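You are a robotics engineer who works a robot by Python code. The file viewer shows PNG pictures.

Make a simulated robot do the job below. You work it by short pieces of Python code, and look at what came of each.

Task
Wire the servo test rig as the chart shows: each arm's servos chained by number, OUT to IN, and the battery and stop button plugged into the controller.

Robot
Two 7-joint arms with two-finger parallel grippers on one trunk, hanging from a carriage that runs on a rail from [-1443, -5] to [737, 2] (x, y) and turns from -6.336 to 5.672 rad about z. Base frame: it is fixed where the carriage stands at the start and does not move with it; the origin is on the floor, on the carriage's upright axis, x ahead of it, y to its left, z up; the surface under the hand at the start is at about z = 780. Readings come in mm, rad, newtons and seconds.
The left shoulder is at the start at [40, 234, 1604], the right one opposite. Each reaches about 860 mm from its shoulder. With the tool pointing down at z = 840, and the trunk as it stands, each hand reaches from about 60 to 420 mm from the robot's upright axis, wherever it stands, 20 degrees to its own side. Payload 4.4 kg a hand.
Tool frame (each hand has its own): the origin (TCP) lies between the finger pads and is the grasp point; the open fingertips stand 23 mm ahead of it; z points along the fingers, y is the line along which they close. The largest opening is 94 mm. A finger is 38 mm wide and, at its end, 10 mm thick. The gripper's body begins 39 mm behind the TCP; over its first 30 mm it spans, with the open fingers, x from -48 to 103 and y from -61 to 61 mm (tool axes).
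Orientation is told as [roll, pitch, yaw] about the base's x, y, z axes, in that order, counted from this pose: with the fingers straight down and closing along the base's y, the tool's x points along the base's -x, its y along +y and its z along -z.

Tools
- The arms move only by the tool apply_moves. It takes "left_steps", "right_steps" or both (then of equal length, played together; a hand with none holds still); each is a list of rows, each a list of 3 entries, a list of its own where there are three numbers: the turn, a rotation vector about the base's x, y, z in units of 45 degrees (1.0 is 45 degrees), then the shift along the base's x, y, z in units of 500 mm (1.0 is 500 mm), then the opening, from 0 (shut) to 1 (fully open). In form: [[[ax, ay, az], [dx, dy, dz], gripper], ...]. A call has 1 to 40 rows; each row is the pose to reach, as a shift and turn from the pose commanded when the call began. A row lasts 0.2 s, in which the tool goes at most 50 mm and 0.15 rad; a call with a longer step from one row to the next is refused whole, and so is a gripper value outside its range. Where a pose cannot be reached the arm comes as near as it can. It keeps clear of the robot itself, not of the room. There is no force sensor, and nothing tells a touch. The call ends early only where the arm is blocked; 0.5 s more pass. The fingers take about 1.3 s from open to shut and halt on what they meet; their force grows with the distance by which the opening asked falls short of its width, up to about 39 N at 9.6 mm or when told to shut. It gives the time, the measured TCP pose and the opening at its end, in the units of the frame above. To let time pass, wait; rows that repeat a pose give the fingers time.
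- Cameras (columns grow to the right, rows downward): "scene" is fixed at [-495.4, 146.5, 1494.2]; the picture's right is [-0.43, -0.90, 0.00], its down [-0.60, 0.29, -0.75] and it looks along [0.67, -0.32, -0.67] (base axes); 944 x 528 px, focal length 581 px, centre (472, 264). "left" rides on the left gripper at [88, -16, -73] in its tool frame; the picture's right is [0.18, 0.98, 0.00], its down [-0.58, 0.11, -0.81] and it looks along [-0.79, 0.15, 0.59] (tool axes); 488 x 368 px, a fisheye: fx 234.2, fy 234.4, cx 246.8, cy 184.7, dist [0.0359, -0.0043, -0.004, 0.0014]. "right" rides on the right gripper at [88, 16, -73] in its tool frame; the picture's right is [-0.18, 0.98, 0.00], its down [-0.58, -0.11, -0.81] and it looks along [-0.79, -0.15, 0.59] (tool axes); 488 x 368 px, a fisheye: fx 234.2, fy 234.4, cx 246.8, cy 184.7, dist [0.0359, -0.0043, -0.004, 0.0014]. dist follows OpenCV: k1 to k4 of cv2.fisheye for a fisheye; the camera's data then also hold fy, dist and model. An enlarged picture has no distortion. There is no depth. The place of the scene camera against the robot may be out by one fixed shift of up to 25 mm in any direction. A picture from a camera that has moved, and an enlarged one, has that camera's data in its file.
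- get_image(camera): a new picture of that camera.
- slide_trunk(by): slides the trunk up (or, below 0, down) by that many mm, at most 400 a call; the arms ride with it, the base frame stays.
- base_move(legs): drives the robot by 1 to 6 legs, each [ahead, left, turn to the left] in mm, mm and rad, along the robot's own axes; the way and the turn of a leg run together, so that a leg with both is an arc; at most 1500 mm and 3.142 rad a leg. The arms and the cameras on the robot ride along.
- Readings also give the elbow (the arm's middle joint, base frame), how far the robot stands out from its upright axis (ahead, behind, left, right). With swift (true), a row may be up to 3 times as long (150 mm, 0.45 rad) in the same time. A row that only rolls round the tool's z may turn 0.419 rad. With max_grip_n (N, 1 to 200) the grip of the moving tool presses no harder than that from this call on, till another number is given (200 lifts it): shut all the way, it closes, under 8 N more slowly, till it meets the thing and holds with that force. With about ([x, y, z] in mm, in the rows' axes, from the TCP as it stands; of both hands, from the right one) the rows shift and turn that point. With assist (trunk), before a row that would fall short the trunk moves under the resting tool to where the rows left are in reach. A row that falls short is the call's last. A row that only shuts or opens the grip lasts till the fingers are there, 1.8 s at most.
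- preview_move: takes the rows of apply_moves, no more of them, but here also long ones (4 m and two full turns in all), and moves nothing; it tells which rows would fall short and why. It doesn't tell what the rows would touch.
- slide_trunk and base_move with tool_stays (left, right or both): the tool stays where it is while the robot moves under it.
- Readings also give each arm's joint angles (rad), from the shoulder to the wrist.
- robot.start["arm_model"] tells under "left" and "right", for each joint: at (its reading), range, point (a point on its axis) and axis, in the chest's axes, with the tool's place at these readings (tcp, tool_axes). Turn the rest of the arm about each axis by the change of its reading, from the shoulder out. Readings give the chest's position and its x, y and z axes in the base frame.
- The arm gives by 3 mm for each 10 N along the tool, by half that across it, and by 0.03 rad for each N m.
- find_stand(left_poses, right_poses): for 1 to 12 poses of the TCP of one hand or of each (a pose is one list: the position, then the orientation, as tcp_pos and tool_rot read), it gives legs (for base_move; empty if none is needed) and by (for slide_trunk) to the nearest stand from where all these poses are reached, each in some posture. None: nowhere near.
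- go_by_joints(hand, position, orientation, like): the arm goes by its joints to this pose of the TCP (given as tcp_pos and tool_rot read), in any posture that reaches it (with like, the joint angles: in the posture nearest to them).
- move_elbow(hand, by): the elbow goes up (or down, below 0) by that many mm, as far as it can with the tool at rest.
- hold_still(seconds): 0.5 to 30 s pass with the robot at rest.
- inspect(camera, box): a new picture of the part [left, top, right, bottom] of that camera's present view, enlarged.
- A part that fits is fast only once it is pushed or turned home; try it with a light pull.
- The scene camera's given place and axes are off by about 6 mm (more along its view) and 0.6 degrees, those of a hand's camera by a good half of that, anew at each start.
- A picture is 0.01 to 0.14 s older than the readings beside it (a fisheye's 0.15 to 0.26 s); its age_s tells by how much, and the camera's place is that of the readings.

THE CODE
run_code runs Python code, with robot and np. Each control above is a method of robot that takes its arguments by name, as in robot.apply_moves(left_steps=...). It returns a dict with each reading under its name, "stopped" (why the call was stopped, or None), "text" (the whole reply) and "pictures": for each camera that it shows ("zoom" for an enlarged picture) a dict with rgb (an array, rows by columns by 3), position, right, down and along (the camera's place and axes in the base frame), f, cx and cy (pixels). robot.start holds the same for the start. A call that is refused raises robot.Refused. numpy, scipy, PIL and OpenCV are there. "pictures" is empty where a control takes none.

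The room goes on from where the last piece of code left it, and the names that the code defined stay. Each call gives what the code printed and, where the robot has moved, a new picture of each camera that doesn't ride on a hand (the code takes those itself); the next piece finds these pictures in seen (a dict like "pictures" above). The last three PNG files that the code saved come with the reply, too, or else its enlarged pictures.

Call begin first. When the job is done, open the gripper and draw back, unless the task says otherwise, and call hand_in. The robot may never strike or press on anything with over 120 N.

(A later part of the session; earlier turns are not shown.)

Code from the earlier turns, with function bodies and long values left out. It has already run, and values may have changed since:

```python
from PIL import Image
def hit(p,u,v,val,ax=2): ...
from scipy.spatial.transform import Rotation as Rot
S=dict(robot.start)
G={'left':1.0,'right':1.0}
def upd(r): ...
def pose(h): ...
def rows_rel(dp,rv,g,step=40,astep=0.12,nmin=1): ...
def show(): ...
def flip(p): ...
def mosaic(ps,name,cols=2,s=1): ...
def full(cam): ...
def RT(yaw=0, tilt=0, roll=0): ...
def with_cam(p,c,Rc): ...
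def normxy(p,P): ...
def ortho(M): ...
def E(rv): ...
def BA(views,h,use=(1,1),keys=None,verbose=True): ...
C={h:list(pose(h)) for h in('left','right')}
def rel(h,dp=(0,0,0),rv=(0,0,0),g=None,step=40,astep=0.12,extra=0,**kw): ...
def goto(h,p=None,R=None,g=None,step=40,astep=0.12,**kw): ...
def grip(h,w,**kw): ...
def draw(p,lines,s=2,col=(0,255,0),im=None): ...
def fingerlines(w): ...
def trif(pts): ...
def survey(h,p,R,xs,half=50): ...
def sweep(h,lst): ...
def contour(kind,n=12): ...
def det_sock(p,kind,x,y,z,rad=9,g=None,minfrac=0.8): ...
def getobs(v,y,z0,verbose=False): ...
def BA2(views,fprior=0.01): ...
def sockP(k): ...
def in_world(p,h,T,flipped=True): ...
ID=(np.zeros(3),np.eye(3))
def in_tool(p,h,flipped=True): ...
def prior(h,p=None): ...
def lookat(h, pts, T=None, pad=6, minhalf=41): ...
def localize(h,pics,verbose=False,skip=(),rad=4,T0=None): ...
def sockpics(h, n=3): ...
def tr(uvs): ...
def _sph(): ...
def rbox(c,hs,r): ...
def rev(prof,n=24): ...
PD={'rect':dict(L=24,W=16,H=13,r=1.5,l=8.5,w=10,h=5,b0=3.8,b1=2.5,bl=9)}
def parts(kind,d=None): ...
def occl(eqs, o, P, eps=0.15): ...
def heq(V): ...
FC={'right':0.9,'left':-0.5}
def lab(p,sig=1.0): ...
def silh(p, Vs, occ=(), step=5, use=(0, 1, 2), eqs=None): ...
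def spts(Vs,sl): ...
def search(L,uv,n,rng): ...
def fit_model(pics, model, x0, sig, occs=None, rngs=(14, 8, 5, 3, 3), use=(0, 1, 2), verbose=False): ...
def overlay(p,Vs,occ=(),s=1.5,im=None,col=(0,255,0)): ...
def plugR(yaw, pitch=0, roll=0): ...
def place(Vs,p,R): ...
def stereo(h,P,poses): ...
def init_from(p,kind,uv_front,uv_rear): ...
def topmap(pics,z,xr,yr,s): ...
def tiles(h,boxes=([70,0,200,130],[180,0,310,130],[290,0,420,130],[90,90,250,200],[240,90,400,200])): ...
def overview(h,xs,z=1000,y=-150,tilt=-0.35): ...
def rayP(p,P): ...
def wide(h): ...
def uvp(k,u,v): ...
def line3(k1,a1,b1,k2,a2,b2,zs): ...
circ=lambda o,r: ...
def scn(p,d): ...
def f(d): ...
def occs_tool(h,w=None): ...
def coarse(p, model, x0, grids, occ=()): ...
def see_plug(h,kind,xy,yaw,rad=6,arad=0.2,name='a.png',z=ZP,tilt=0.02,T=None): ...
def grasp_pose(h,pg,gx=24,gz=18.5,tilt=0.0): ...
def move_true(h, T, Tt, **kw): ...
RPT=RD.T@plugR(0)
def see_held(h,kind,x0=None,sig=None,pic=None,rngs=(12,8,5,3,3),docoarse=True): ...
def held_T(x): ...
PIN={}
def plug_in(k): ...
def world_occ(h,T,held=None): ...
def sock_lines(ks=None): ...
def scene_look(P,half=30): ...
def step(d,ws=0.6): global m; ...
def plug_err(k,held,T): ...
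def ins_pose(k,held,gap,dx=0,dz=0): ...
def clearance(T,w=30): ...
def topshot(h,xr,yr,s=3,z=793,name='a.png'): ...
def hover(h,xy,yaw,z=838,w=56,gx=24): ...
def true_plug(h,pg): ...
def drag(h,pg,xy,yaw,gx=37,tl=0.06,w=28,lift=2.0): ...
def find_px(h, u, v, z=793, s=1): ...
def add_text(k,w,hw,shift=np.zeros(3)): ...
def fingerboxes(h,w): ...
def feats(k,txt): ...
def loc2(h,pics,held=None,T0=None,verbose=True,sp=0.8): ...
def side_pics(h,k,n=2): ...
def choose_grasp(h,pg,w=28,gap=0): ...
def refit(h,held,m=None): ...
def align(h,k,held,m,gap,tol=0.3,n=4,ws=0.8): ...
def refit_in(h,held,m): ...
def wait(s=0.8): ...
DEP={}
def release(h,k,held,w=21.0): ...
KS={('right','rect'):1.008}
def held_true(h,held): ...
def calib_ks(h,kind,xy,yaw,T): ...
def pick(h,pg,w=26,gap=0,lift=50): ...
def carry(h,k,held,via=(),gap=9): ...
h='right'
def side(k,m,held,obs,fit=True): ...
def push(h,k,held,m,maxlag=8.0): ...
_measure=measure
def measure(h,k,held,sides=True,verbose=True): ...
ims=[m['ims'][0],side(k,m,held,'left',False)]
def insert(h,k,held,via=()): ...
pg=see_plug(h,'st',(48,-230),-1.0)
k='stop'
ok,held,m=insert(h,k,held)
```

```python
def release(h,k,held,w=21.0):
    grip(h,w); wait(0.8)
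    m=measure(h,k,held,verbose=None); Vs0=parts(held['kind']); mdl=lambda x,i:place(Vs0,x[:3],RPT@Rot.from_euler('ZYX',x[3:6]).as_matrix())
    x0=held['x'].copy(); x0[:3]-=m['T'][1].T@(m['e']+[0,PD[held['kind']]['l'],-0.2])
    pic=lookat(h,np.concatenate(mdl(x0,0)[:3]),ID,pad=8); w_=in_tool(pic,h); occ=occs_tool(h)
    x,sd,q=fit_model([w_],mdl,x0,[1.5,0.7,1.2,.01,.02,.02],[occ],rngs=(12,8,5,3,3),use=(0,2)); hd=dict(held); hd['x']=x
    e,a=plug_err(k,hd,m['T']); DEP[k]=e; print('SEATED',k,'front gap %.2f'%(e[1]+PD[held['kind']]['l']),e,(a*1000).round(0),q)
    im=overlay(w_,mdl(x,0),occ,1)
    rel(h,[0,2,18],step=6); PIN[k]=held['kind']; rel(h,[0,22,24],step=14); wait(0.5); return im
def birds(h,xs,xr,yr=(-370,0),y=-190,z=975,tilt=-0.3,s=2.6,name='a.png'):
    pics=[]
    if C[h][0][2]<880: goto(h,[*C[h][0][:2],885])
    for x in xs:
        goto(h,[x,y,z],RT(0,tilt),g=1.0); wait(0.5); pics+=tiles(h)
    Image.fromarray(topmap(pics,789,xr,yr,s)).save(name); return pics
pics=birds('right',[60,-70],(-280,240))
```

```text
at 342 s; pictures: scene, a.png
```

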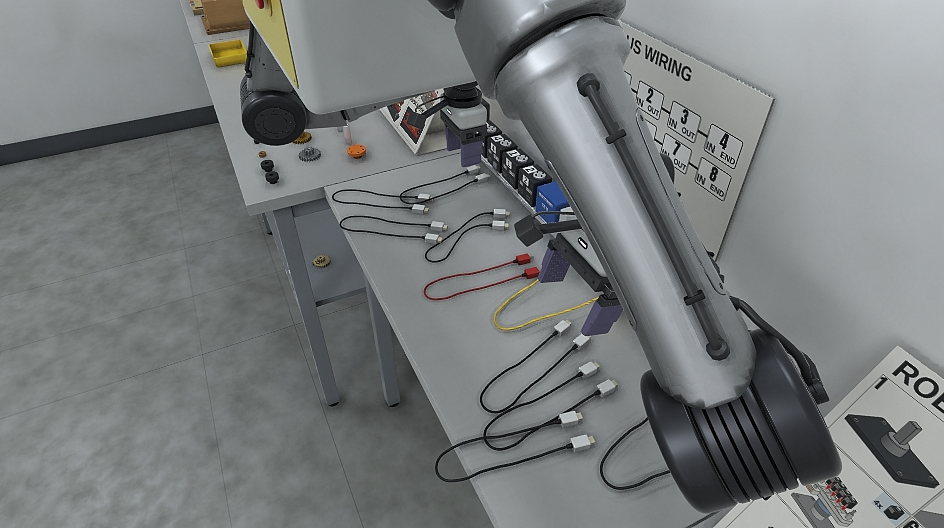

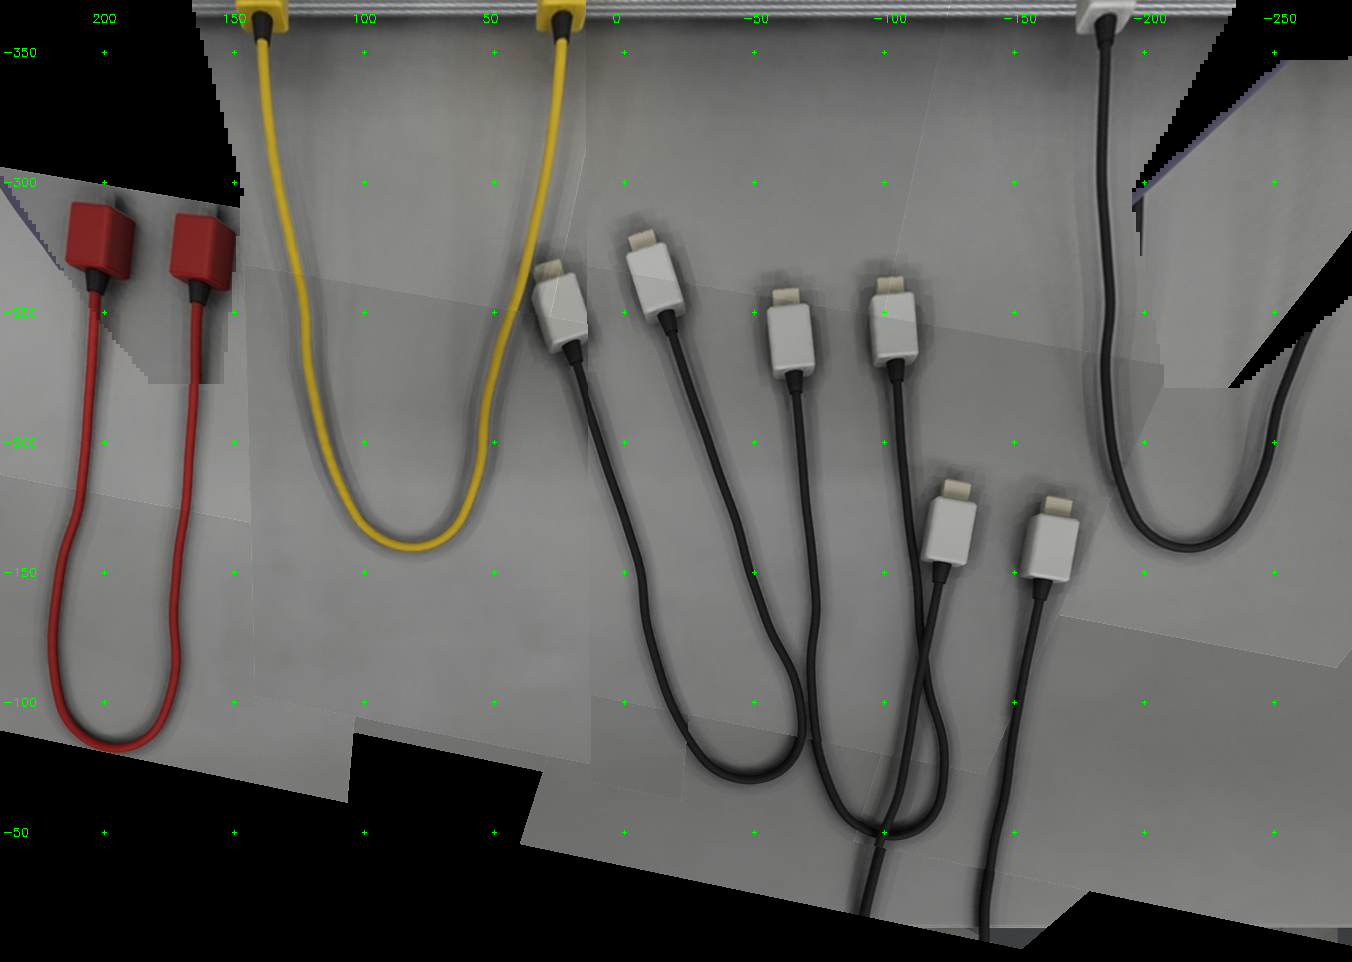

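```python
def elbow_down(h):
    p0=pose(h)[0]; upd(robot.move_elbow(hand=h,by=-200)); print('elbow',S[h+'_elbow'],pose(h)[0]-C[h][0])
goto(h,[-70,-230,900],RT(0,0)); elbow_down(h)
def do(h,k,xy,yaw,kind='rect',gap=0,w=26,rad=6,arad=0.2,via=()):
    global pg,held,m
    hover(h,xy,yaw); pg=see_plug(h,kind,xy,yaw,rad=rad,arad=arad)
    if pg['q'][0][1]<0.7 or abs(pg['p'][2]-788)>3:
        mosaic([pg['im'],flip(full(h))],'a.png',2,1.4); raise RuntimeError('poor plug fit')
    held=pick(h,pg,w=w,gap=gap); ok,held,m=insert(h,k,held,via); print(k,'OK' if ok else 'FAILED'); return ok
do('right','6i',(-63,-253),0.05)
```

```text
elbow [-191.2, 72.0, 1056.8] [ 1.6  0.9 -2.4]
plug [ -63.11 -249.57  788.01] ypr [0.103, 0.009, -0.005] sd [0.04 0.25 0.27] {0: (125, 0.94), 1: (26, 1.0), 2: (45, 0.93)} coarse 4.6
grasp 24 18.0 0 (82.7, 210.9)
held [-21.61   1.1   20.34] ypr [-0.001, 0.011, -0.01] sd [0.21 0.04 0.18] [0.002, 0.004, 0.005] {0: (144, 0.92), 1: (25, 1.0), 2: (52, 0.77)}
held [-24.08   1.14  18.18] ypr [-0.001, 0.011, -0.012] sd [0.23 0.04 0.18] [0.002, 0.004, 0.005] {0: (143, 0.92), 1: (25, 1.0), 2: (52, 0.79)}
width 14.9
held [-24.07   1.07  18.26] ypr [-0.002, 0.011, 0.0] sd [0.18 0.07 0.14] [0.003, 0.004, 0.007] {0: (39, 0.9), 1: (16, 0.81), 2: (52, 0.73)}
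held [-24.08   1.08  18.25] ypr [-0.002, 0.011, 0.0] sd [0.11 0.06 0.09] [0.002, 0.004, 0.004] {0: (62, 0.71), 1: (16, 0.75), 2: (52, 1.0)}
clear (11.3, 247.9) (5.9, 247.9)
   tip-socket [-0.71 11.33 20.55] ang [-0.  1. -4.] inl 404 / 404 sd [0.07 0.06 0.07]
loc 6i:26/26 6i':7/7 stop':27/27 5i:48/48 5o:48/48 5i':18/18 5o':29/29 T [ -31.28 -317.58  838.38] corr [-0.79  0.07 -0.41] sd [0.08 0.09 0.08]
   tip-socket [ 0.6   8.71 -1.38] ang [-0.  0. -4.] inl 203 / 203 sd [0.08 0.09 0.08]
held [-24.08   1.06  18.24] ypr [-0.003, 0.011, 0.0] sd [0.12 0.06 0.09] [0.002, 0.004, 0.004] {0: (51, 0.82), 1: (15, 1.0), 2: (48, 1.0)}
   tip-socket [ 0.52  2.91 -0.05] ang [-1.  0. -4.] inl 369 / 370 sd [0.06 0.05 0.06]
   tip-socket [-0.28  1.08  0.04] ang [-1.  1. -4.] inl 407 / 408 sd [0.05 0.05 0.05]
   tip-socket [ 0.19  2.43 -0.08] ang [-1.  0. -4.] inl 375 / 376 sd [0.06 0.05 0.06]
held [-24.07   1.06  18.24] ypr [-0.003, 0.011, 0.0] sd [0.12 0.06 0.09] [0.002, 0.004, 0.004] {0: (53, 0.79), 1: (15, 0.8), 2: (48, 1.0)}
   step 3.0 depth 0.13 x 0.14 z 0.02 lag [ 0.08 -0.48 -0.07] inl 403/403
   step 3.0 depth 1.18 x -0.27 z 0.03 lag [ 0.46 -2.38 -0.17] inl 405/406
   step 3.0 depth 2.99 x -0.18 z 0.05 lag [ 0.47 -3.5  -0.3 ] inl 406/407
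   step 1.5 depth 3.19 x -0.18 z 0.04 lag [ 0.43 -4.77 -0.32] inl 406/407
   step 1.5 depth 3.68 x -0.17 z 0.03 lag [ 0.46 -5.73 -0.34] inl 403/404
   step 1.5 depth 7.06 x -0.16 z 0.08 lag [ 0.42 -3.93 -0.3 ] inl 400/401
   step 1.5 depth 7.57 x -0.15 z 0.04 lag [ 0.45 -4.79 -0.4 ] inl 403/404
   step 1.5 depth 7.60 x -0.15 z 0.01 lag [ 0.49 -6.25 -0.37] inl 403/404
   pull test: depth 7.60 -> 7.61 [ 0.52  1.8  -0.13]
SEATED 6i front gap -0.47 [-0.12 -7.66  0.15] [-3. -5. -2.] {0: (113, 0.81), 2: (52, 1.0)}
6i OK
at 380 s; pictures: scene, a.png
```

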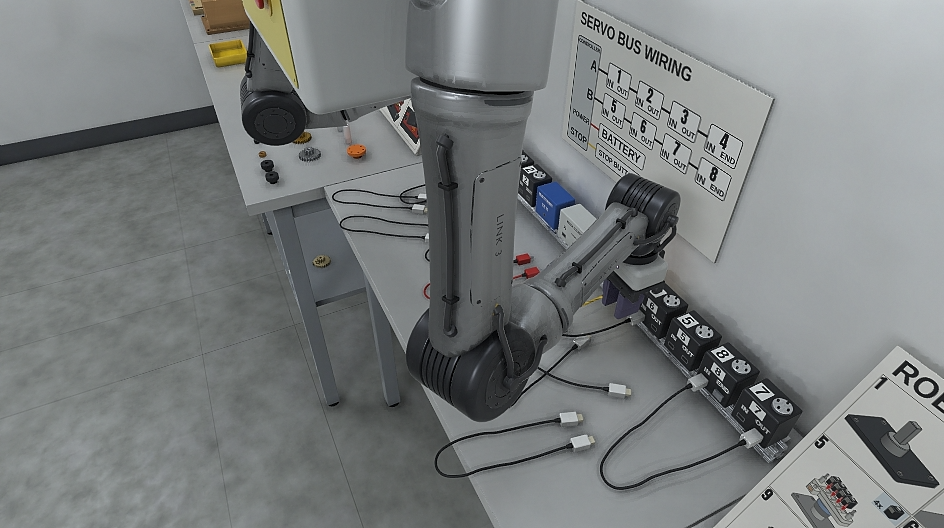

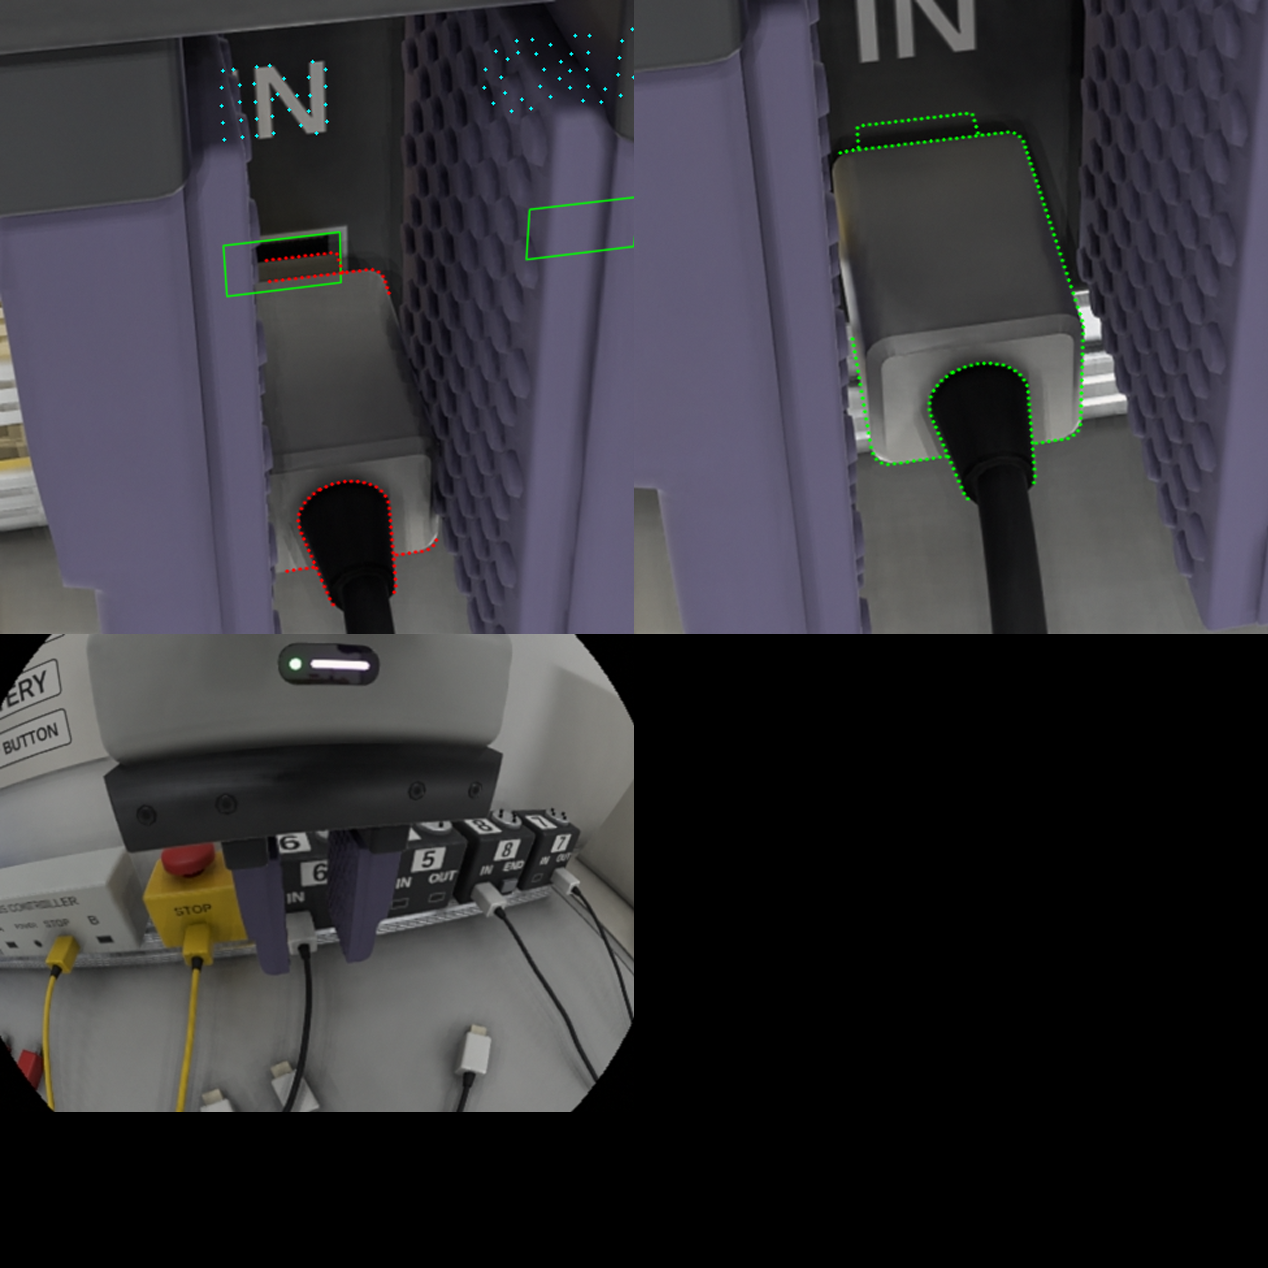

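```python
def from_px(h,front,rear,s=1.0,off=(0,0)):
    f=flip(full(h)); w=in_world(f,h,prior(h,f))
    a=hit(w,(front[0]-off[0])/s,(front[1]-off[1])/s,793); b=hit(w,(rear[0]-off[0])/s,(rear[1]-off[1])/s,793); d=a-b
    print('guess',a[:2],np.arctan2(d[0],-d[1]),np.linalg.norm(d)); return a[:2],float(np.arctan2(d[0],-d[1]))
xy,yaw=from_px('right',(479,1036),(474,1066),1.3,(0,634))
do('right','5o',xy,yaw,rad=8,arad=0.28)
```

```text
guess [-121.7 -264.9] -0.6495740325841073 19.93679568843496
plug [-122.62 -265.96  788.25] ypr [-0.652, 0.008, -0.002] sd [0.2  0.21 0.31] {0: (113, 0.96), 1: (22, 1.0), 2: (41, 1.0)} coarse 4.6
grasp 24 18.0 0 (59.2, 164.0)
held [-24.71   1.63  20.85] ypr [-0.001, 0.011, -0.002] sd [0.25 0.04 0.21] [0.002, 0.004, 0.006] {0: (141, 0.86), 1: (25, 1.0), 2: (52, 0.88)}
held [-24.63   1.67  18.71] ypr [-0.002, 0.014, -0.005] sd [0.26 0.04 0.21] [0.002, 0.004, 0.006] {0: (142, 0.84), 1: (25, 1.0), 2: (51, 0.84)}
width 14.7
held [-24.71   0.9   18.67] ypr [-0.012, 0.017, -0.0] sd [0.18 0.07 0.15] [0.003, 0.003, 0.007] {0: (60, 0.65), 1: (16, 1.0), 2: (51, 0.82)}
held [-24.77   0.92  18.62] ypr [-0.013, 0.014, 0.0] sd [0.11 0.06 0.1 ] [0.002, 0.003, 0.004] {0: (66, 0.5), 1: (16, 0.94), 2: (51, 0.98)}
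clear (11.7, 147.5) (6.3, 147.5)
   tip-socket [ 0.26 11.41 19.48] ang [-0. -4. -1.] inl 439 / 488 sd [0.06 0.05 0.06]
loc 5o:24/24 5o':18/18 6o:48/48 5i:23/24 6o':37/37 7i:48/48 8e':52/57 7i':20/20 T [-132.5  -316.54  840.43] corr [-0.53 -0.04 -0.72] sd [0.07 0.06 0.07]
   tip-socket [-0.35  9.2   0.39] ang [-0. -4. -1.] inl 270 / 276 sd [0.07 0.06 0.07]
held [-24.81   0.89  18.55] ypr [-0.013, 0.009, 0.0] sd [0.12 0.06 0.09] [0.002, 0.003, 0.004] {0: (58, 0.67), 1: (14, 0.86), 2: (47, 1.0)}
   tip-socket [-0.32  2.42  0.14] ang [-6. -3. -2.] inl 374 / 419 sd [0.06 0.04 0.06]
held [-24.79   0.88  18.55] ypr [-0.013, 0.009, -0.0] sd [0.12 0.06 0.1 ] [0.002, 0.004, 0.004] {0: (56, 0.64), 1: (15, 0.13), 2: (47, 1.0)}
   step 3.0 depth -0.76 x 0.03 z 0.24 lag [-0.34 -1.33 -0.1 ] inl 406/429
   step 3.0 depth 1.35 x -0.03 z 0.22 lag [-0.27 -2.2  -0.13] inl 402/426
   step 3.0 depth 2.93 x -0.14 z 0.25 lag [-0.13 -3.56 -0.22] inl 412/438
   step 1.5 depth 3.07 x -0.13 z 0.25 lag [-0.13 -4.9  -0.23] inl 411/435
   step 1.5 depth 6.68 x -0.09 z 0.25 lag [-0.21 -2.84 -0.18] inl 421/451
   step 3.0 depth 7.27 x -0.10 z 0.22 lag [-0.16 -5.16 -0.27] inl 412/432
   step 1.5 depth 7.33 x -0.09 z 0.19 lag [-0.18 -6.55 -0.33] inl 416/433
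   pull test: depth 7.33 -> 7.29 [-0.18  1.7   0.01]
SEATED 5o front gap -0.14 [-0.08 -7.33  0.26] [-8.  2. -3.] {0: (141, 0.84), 2: (52, 1.0)}
5o OK
at 412 s; pictures: scene, a.png
```

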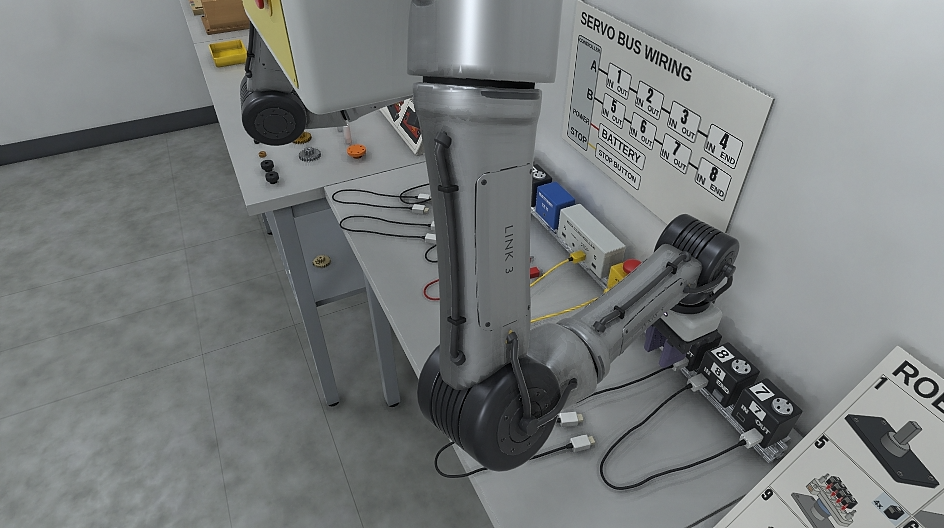

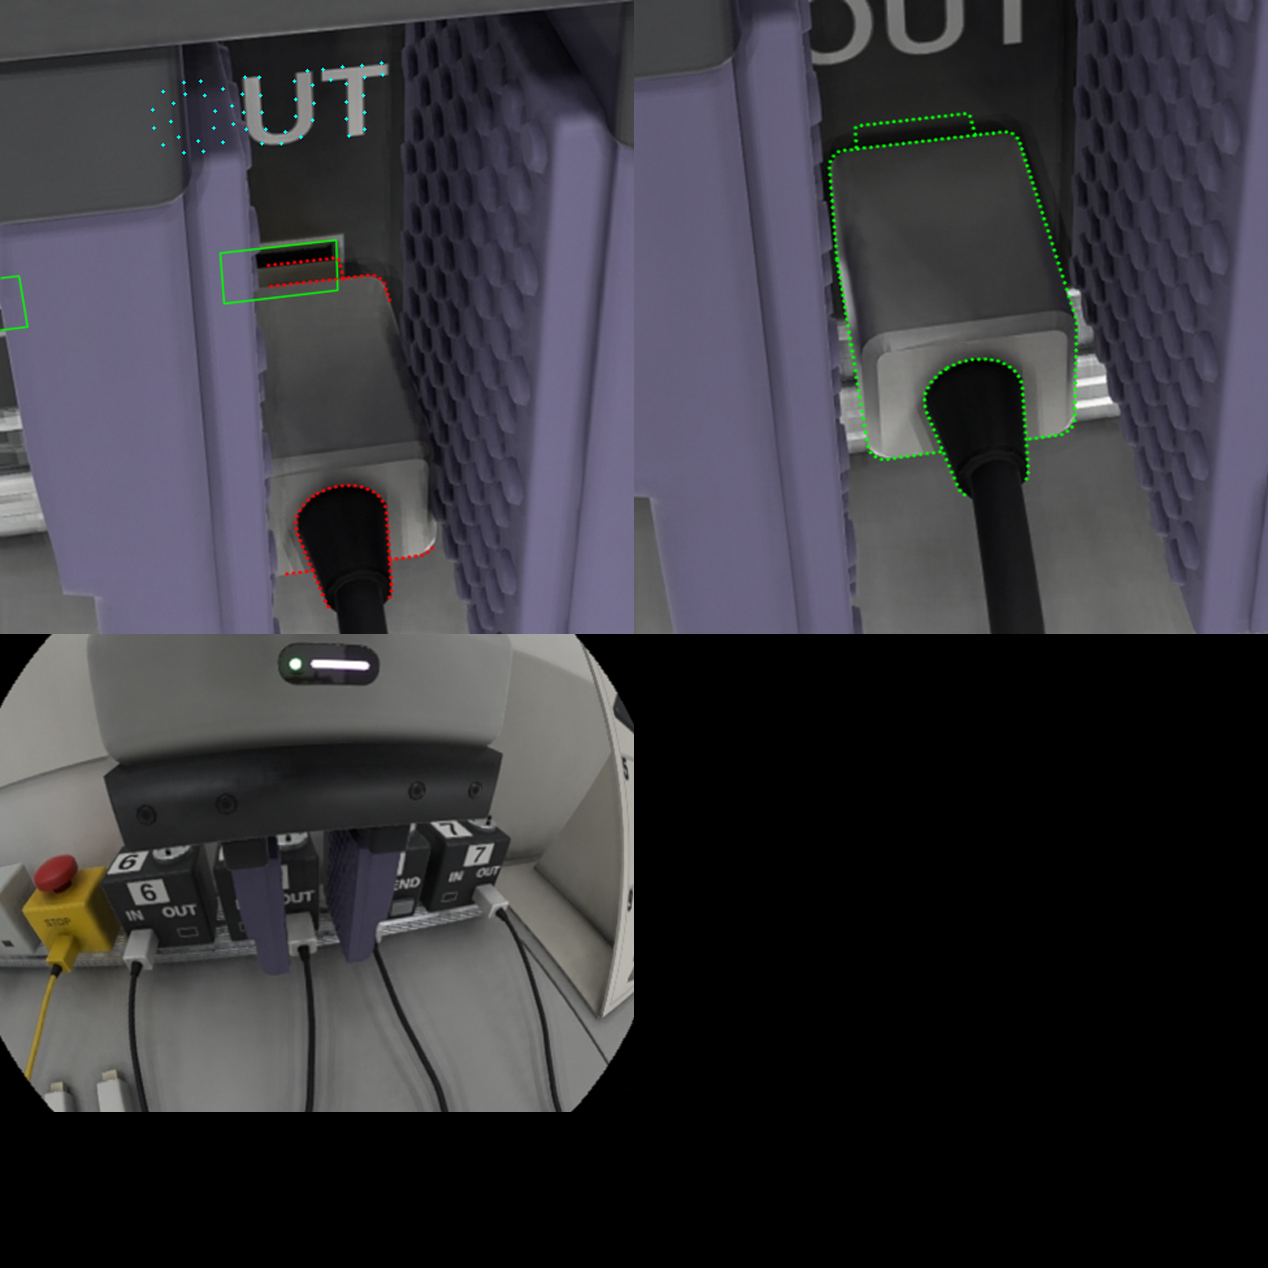

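```python
def birds(h,xs,xr,yr=(-370,0),y=-190,z=935,tilt=-0.15,s=2.6,name='a.png'):
    pics=[]
    if C[h][0][2]<880: goto(h,[*C[h][0][:2],885])
    for x in xs:
        goto(h,[x,y,z],RT(0,tilt),g=1.0); wait(0.5); pics+=tiles(h)
    Image.fromarray(topmap(pics,787,xr,yr,s)).save(name); print(S[h+'_elbow']); return pics
pics=birds('right',[-90,10],(-220,130),(-370,-60),s=4)
```

```text
[-140.8, 73.5, 1049.1]
at 415 s; pictures: scene, a.png
```

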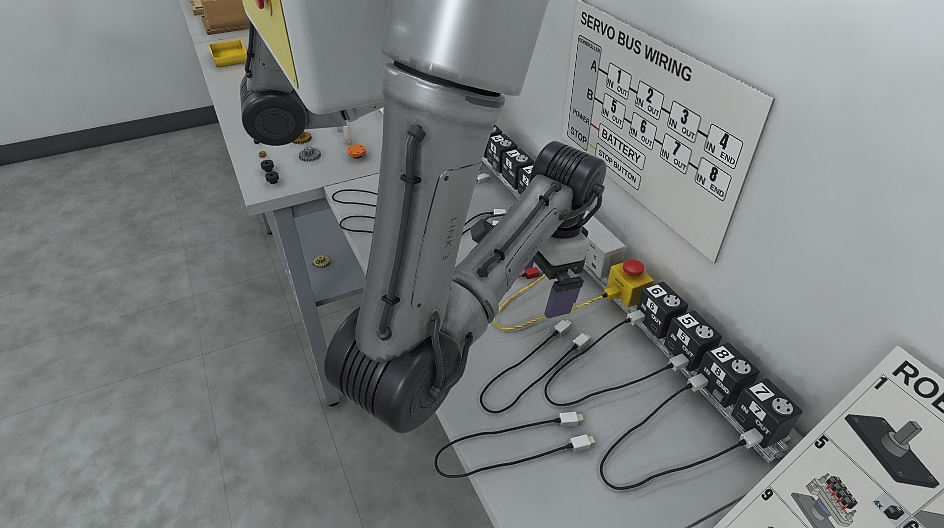

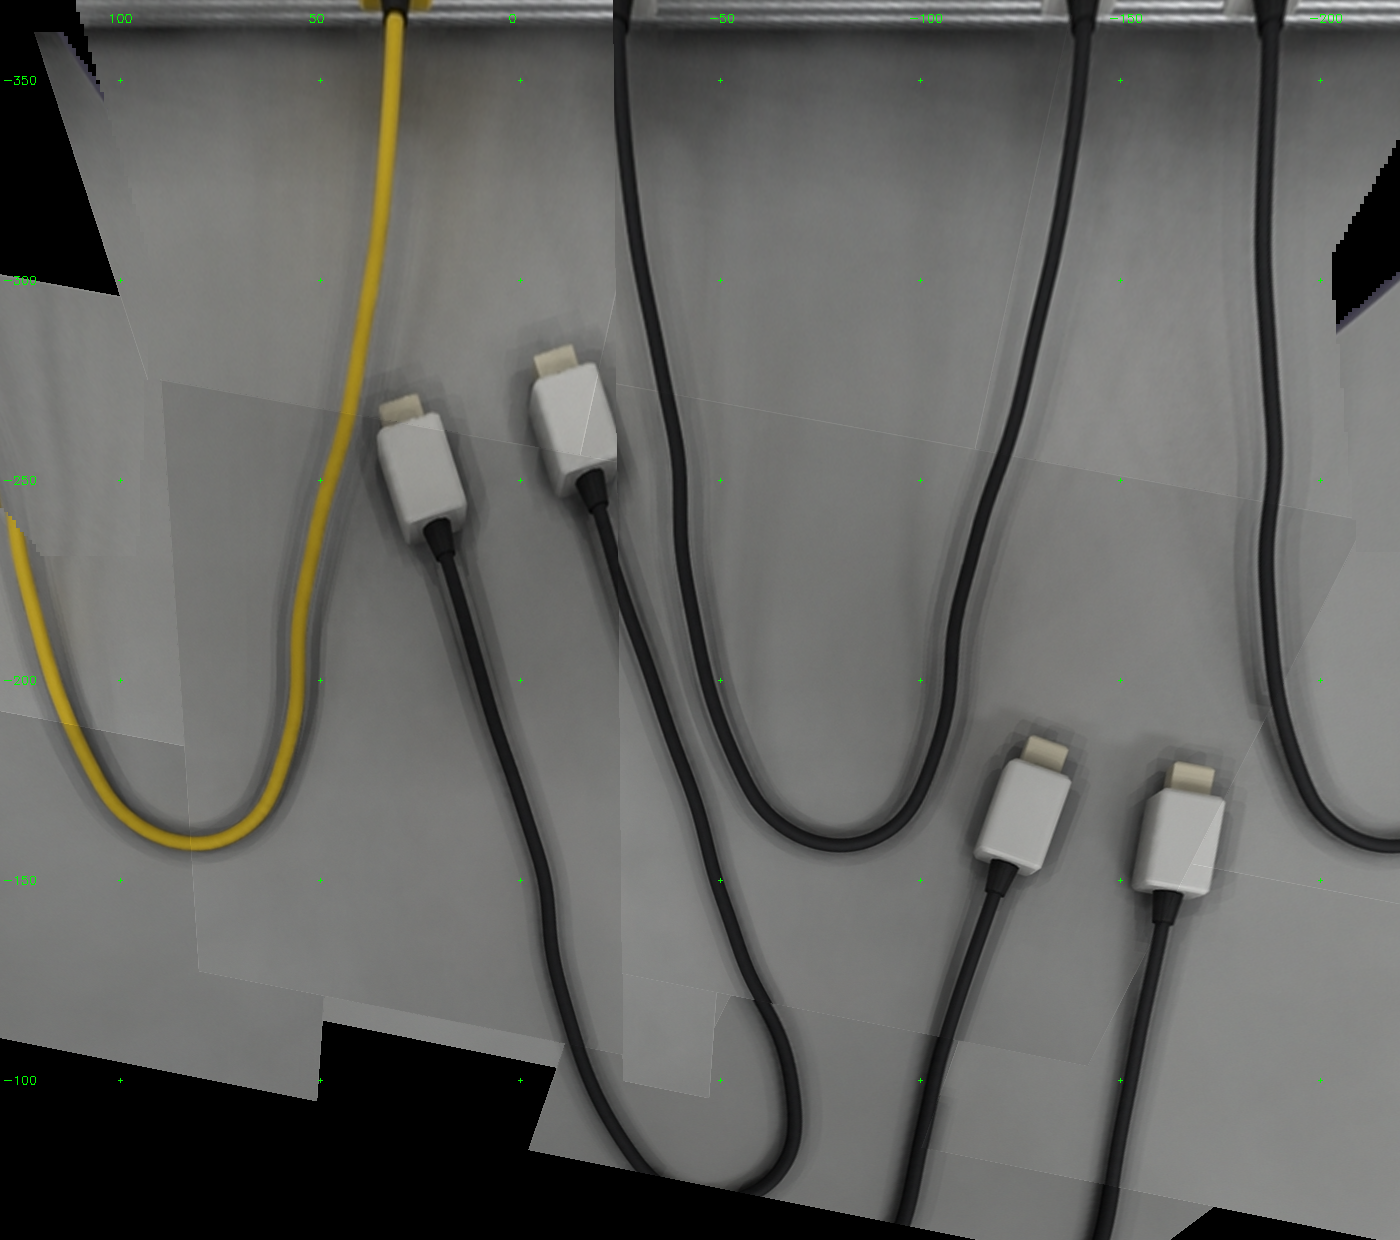

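```python
goto('right',[-130,-260,920],RT(0,0))
KS[('left','rect')]=1.008; KS[('left','pw')]=1.009
goto('left',[300,-260,900],RT(0,0),g=0.6); elbow_down('left'); h='left'
hover(h,(161.7,-285),-0.11); pg=see_plug(h,'pw',(161.7,-285),-0.11); assert pg['q'][0][1]>0.7
held=pick(h,pg); k='PW'; held,m=carry(h,k,held)
mosaic(held.get('ims',[])+m['ims']+[flip(full(h))],'a.png',2,1.3); show()
```

```text
elbow [399.0, 52.6, 1038.8] [0.5 1.6 0.8]
plug [ 160.5  -285.35  786.99] ypr [-0.107, 0.004, -0.003] sd [0.04 0.34 0.35] {0: (117, 0.91), 1: (16, 1.0), 2: (43, 0.93)} coarse 4.6
grasp 24 18.0 0 (46.3, 418.7)
held [-24.12  -2.    20.77] ypr [-0.001, -0.004, 0.005] sd [0.31 0.05 0.22] [0.002, 0.005, 0.007] {0: (134, 0.84), 1: (14, 0.43), 2: (48, 0.62)}
held [-24.31  -0.23  17.45] ypr [-0.001, 0.003, 0.015] sd [0.28 0.05 0.2 ] [0.002, 0.005, 0.006] {0: (135, 0.88), 1: (14, 0.64), 2: (49, 0.65)}
width 15.0
held [-24.35  -0.65  17.32] ypr [-0.003, 0.003, 0.001] sd [0.19 0.08 0.15] [0.003, 0.004, 0.007] {0: (36, 0.92), 1: (9, 0.89), 2: (49, 0.78)}
held [-24.37  -0.65  17.25] ypr [-0.003, -0.01, 0.001] sd [0.13 0.07 0.1 ] [0.002, 0.007, 0.004] {0: (37, 0.78), 1: (9, 0.22), 2: (50, 0.64)}
clear (9.9, 419.6) (5.8, 419.5)
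   tip-socket [ 0.52 11.79 21.01] ang [-2.  0. -0.] inl 379 / 379 sd [0.06 0.07 0.07]
loc PW:21/21 PW':11/11 B:48/48 ST':15/15 B':19/19 bat:48/48 bat':33/33 T [ 165.13 -315.06  838.77] corr [0.45 0.32 0.25] sd [0.07 0.08 0.08]
   tip-socket [-0.14  9.   -0.57] ang [-2.  1. -0.] inl 195 / 195 sd [0.07 0.08 0.08]
held [-24.35  -0.7   17.26] ypr [-0.004, 0.0, 0.001] sd [0.12 0.07 0.09] [0.002, 0.004, 0.004] {0: (35, 0.89), 1: (9, 0.56), 2: (49, 0.98)}
t 432.0
left_tcp_pos [164.7, -315.7, 838.7]
left_tool_rot [-0.001, 0.007, -1.566]
left_grip_width 15.0
left_joint angles [-0.11, -0.147, -0.463, 1.595, -0.175, -1.569, 0.436]
left_elbow [304.7, -23.2, 1032.7]
right_tcp_pos [-130.6, -259.1, 920.9]
right_tool_rot [-0.003, 0.001, -1.572]
right_grip_width 94.1
right_joint angles [-0.374, 0.363, -0.129, 2.159, 0.286, -1.719, 0.33]
right_elbow [-224.6, 48.5, 1064.7]
robot x, y, heading [143.7, 0.1, -1.545]
stands out [369.0, 129.0, 299.0, 433.0]
chest position [138.5, 0.4, 1403.3]
trunk travel left (down, up) [-541.0, 229.0]
at 432 s; pictures: scene, a.png
```

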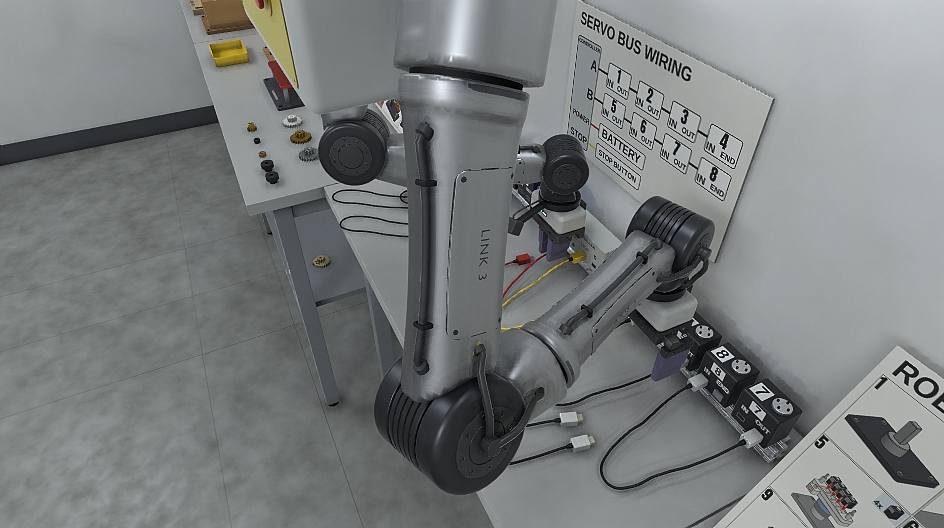

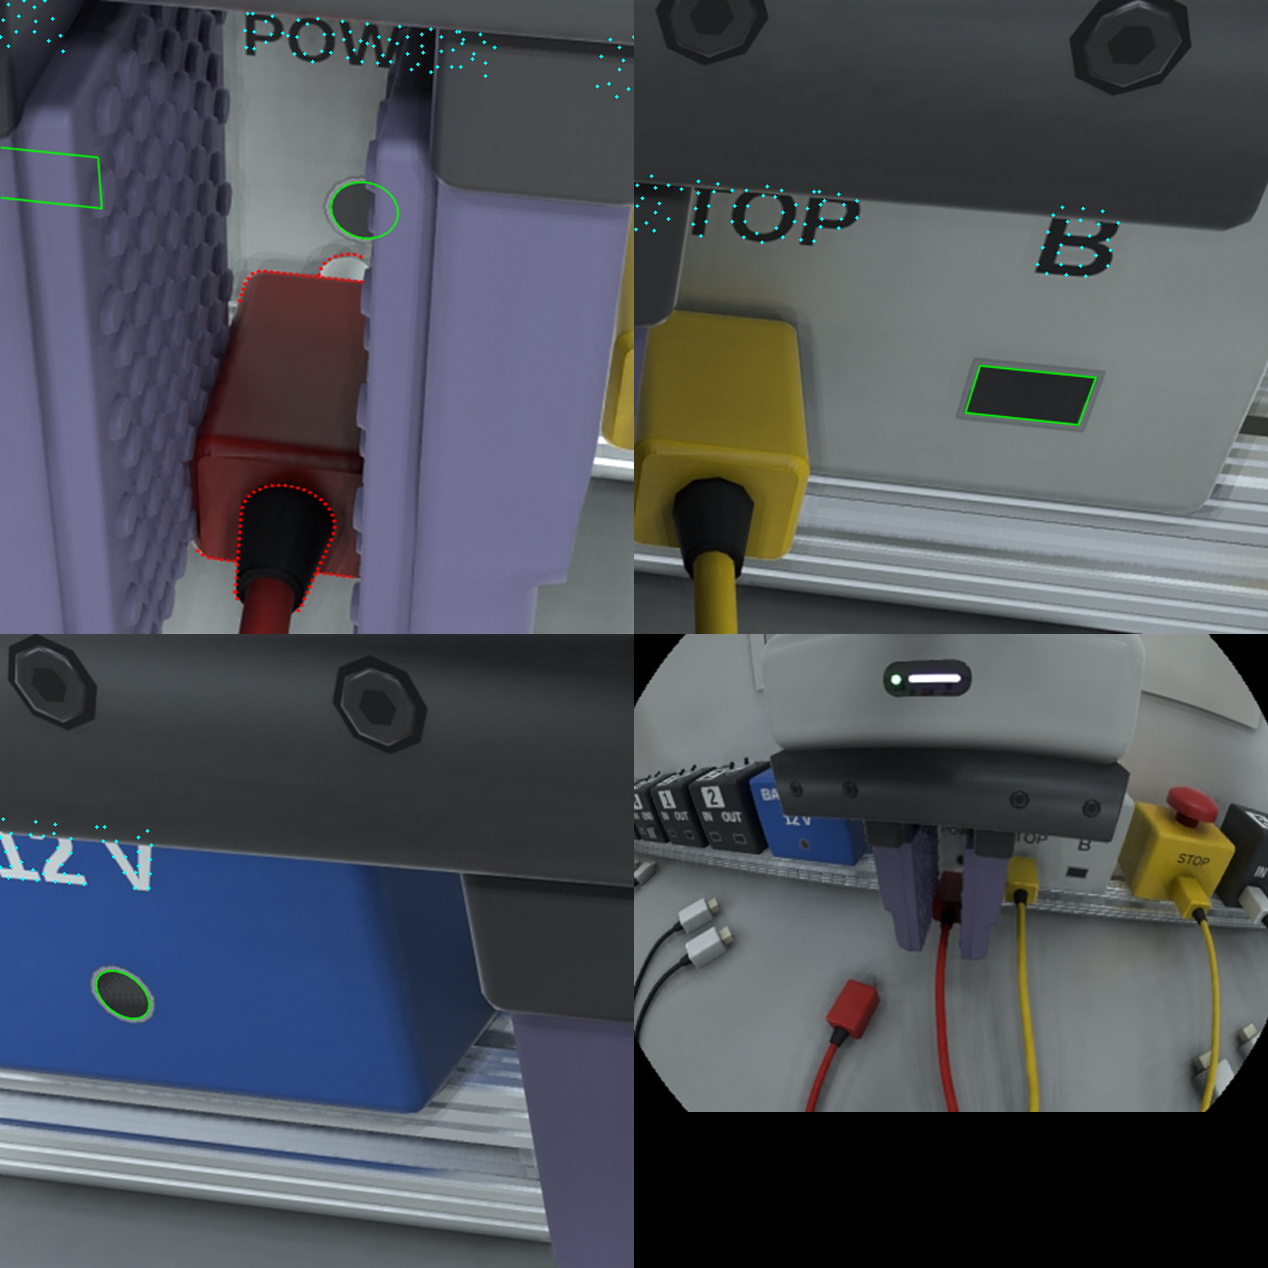

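```python
KS[('left','pw')]=1.005; FC['left']=-0.7
def finish(h,k,held,m):
    m=align(h,k,held,m,2.0,tol=0.42,n=5); held=refit(h,held,m); m['e'],m['a']=plug_err(k,held,m['T']); ims=m['ims'][:1]
    n=np.sum(list(m['info'].values()) or [(0,0)],0)
    if max(abs(m['e'][0]),abs(m['e'][2]))>0.8 or n[0]<25 or n[0]<0.7*n[1]:
        print('not aligned',m['e'],n); mosaic(m['ims']+[flip(full(h))],'a.png',2,1.4); return False,held,m
    ok,held,m=push(h,k,held,m)
    if ok: ims.append(release(h,k,held))
    else: ims.append(m['ims'][0])
    mosaic(ims+[flip(full(h))],'a.png',2,1.3); return ok,held,m
m['e'],m['a']=plug_err(k,held,m['T']); ok,held,m=finish(h,k,held,m); print(ok)
```

```text
tip-socket [-0.3   2.45  1.43] ang [-1. -3. -1.] inl 346 / 346 sd [0.05 0.06 0.06]
   tip-socket [ 0.62  2.17 -0.37] ang [-2. -4. -0.] inl 320 / 320 sd [0.05 0.06 0.06]
   tip-socket [-0.33  2.72  0.54] ang [-2. -4. -1.] inl 328 / 328 sd [0.05 0.06 0.06]
   tip-socket [-0.33  2.64 -0.53] ang [-2. -3. -1.] inl 296 / 296 sd [0.05 0.06 0.06]
   tip-socket [-0.02  2.57 -0.01] ang [-1. -4. -0.] inl 316 / 316 sd [0.05 0.06 0.06]
held [-24.3   -0.69  17.29] ypr [-0.004, 0.001, 0.001] sd [0.12 0.07 0.09] [0.002, 0.004, 0.004] {0: (36, 0.94), 1: (10, 0.6), 2: (49, 0.98)}
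   step 3.0 depth 0.24 x -0.14 z 0.03 lag [ 0.12 -0.1  -0.03] inl 347/347
   step 3.0 depth 1.91 x -0.14 z -0.03 lag [-0.02 -1.23 -0.16] inl 330/330
   step 3.0 depth 3.80 x -0.16 z 0.01 lag [ 0.01 -2.28 -0.31] inl 333/333
   step 3.0 depth 5.24 x -0.15 z 0.03 lag [-0.01 -4.01 -0.24] inl 330/330
   step 1.5 depth 8.31 x -0.12 z 0.07 lag [ 0.03 -2.54 -0.19] inl 330/330
   step 3.0 depth 9.56 x -0.14 z 0.07 lag [ 0.08 -4.26 -0.2 ] inl 328/328
   step 1.5 depth 9.60 x -0.11 z 0.09 lag [ 0.   -5.68 -0.22] inl 328/328
   pull test: depth 9.60 -> 9.59 [-0.    1.78  0.08]
SEATED PW front gap 0.23 [-0.05 -8.69  0.71] [-3. -3.  3.] {0: (106, 0.85), 2: (49, 1.0)}
True
at 455 s; pictures: scene, a.png
```

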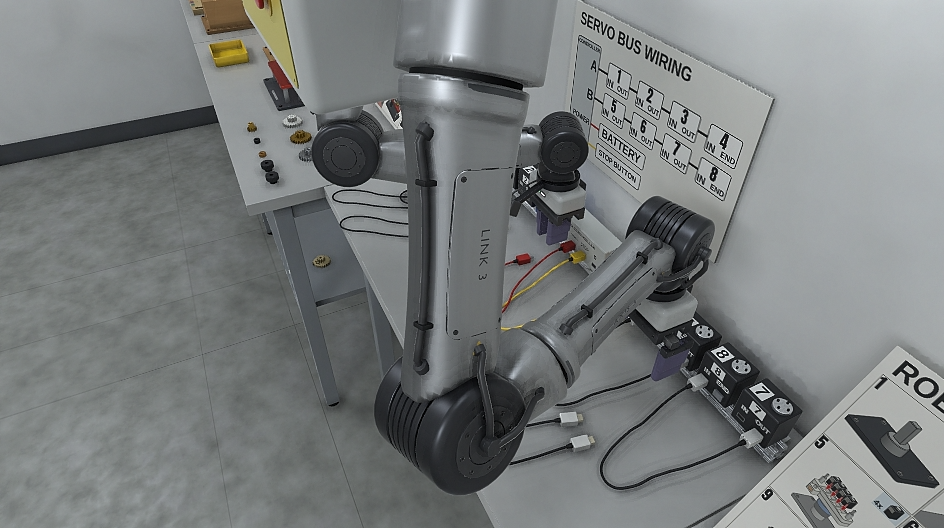

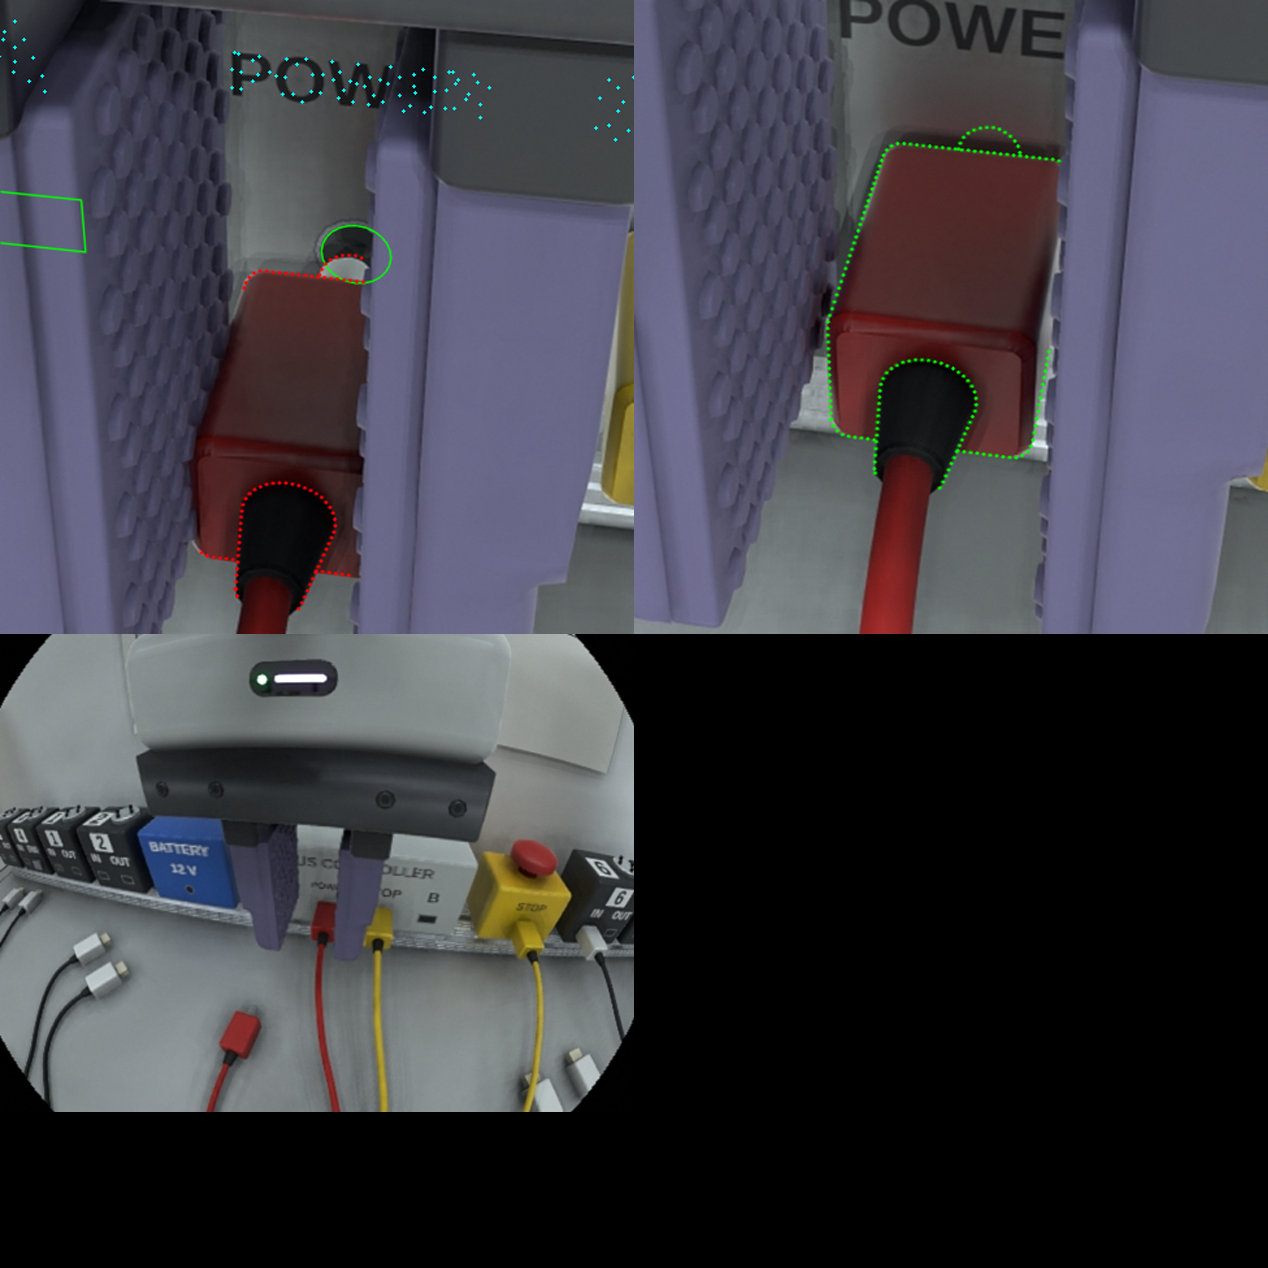

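```python
xy,yaw=from_px('left',(246,1014),(236,1046),1.3,(0,634))
do('left','bat',xy,yaw,kind='pw',rad=8,arad=0.28)
```

```text
guess [ 200.96 -289.45] 0.04208162292022723 20.8789639092817
plug [ 200.96 -289.54  786.59] ypr [-0.105, -0.002, -0.004] sd [0.07 0.33 0.33] {0: (111, 0.92), 1: (16, 1.0), 2: (41, 0.85)} coarse 4.5
grasp 24 18.0 0 (42.1, 378.2)
held [-22.64   0.68  21.73] ypr [-0.007, 0.0, 0.014] sd [0.28 0.05 0.21] [0.002, 0.005, 0.007] {0: (134, 0.87), 1: (14, 0.57), 2: (49, 0.63)}
held [-23.97   0.37  17.45] ypr [-0.007, -0.002, 0.013] sd [0.28 0.05 0.2 ] [0.002, 0.005, 0.007] {0: (135, 0.86), 1: (14, 0.5), 2: (50, 0.62)}
width 14.7
held [-24.07  -0.66  17.23] ypr [-0.006, 0.005, 0.002] sd [0.19 0.08 0.15] [0.003, 0.004, 0.007] {0: (36, 0.86), 1: (10, 0.9), 2: (50, 0.8)}
held [-24.08  -0.69  17.17] ypr [-0.005, -0.006, 0.002] sd [0.13 0.06 0.09] [0.002, 0.006, 0.004] {0: (35, 1.0), 1: (10, 0.3), 2: (50, 0.7)}
clear (9.5, 317.6) (5.2, 317.5)
   tip-socket [ 0.25 11.76 20.49] ang [-2. -0. -0.] inl 382 / 383 sd [0.07 0.06 0.07]
loc bat:19/19 bat':26/26 A:48/48 A':20/20 2i:48/48 2o:42/42 2i':21/21 2o':23/23 T [ 267.57 -315.11  839.1 ] corr [ 0.84 -0.28  0.45] sd [0.07 0.07 0.07]
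   tip-socket [0.43 9.44 0.31] ang [-1.  1. -1.] inl 247 / 247 sd [0.07 0.07 0.07]
held [-24.05  -0.73  17.19] ypr [-0.005, 0.003, 0.002] sd [0.12 0.07 0.09] [0.002, 0.004, 0.004] {0: (35, 0.89), 1: (9, 0.67), 2: (48, 1.0)}
   tip-socket [-0.14  1.35  0.15] ang [ 8.  0. -0.] inl 374 / 374 sd [0.06 0.05 0.06]
held [-24.02  -0.74  17.2 ] ypr [-0.005, 0.005, 0.002] sd [0.12 0.07 0.09] [0.002, 0.004, 0.004] {0: (35, 0.91), 1: (9, 0.78), 2: (48, 0.98)}
   step 3.0 depth 0.82 x -0.19 z -0.06 lag [ 0.12 -0.79  0.2 ] inl 400/400
   step 3.0 depth 2.45 x -0.21 z -0.08 lag [ 0.12 -2.12  0.16] inl 393/393
   step 3.0 depth 4.39 x -0.19 z -0.05 lag [ 0.09 -3.21  0.16] inl 396/396
   step 3.0 depth 7.65 x -0.15 z -0.01 lag [ 0.1  -3.04  0.17] inl 397/397
   step 3.0 depth 9.61 x -0.14 z -0.05 lag [ 0.03 -4.02  0.09] inl 397/397
   step 1.5 depth 9.58 x -0.13 z -0.04 lag [ 0.01 -5.48  0.07] inl 397/397
   pull test: depth 9.58 -> 9.60 [0.13 1.84 0.34]
SEATED bat front gap 0.07 [-0.06 -8.85  0.47] [ 6. -2.  9.] {0: (121, 0.91), 2: (49, 1.0)}
bat OK
at 485 s; pictures: scene, a.png
```

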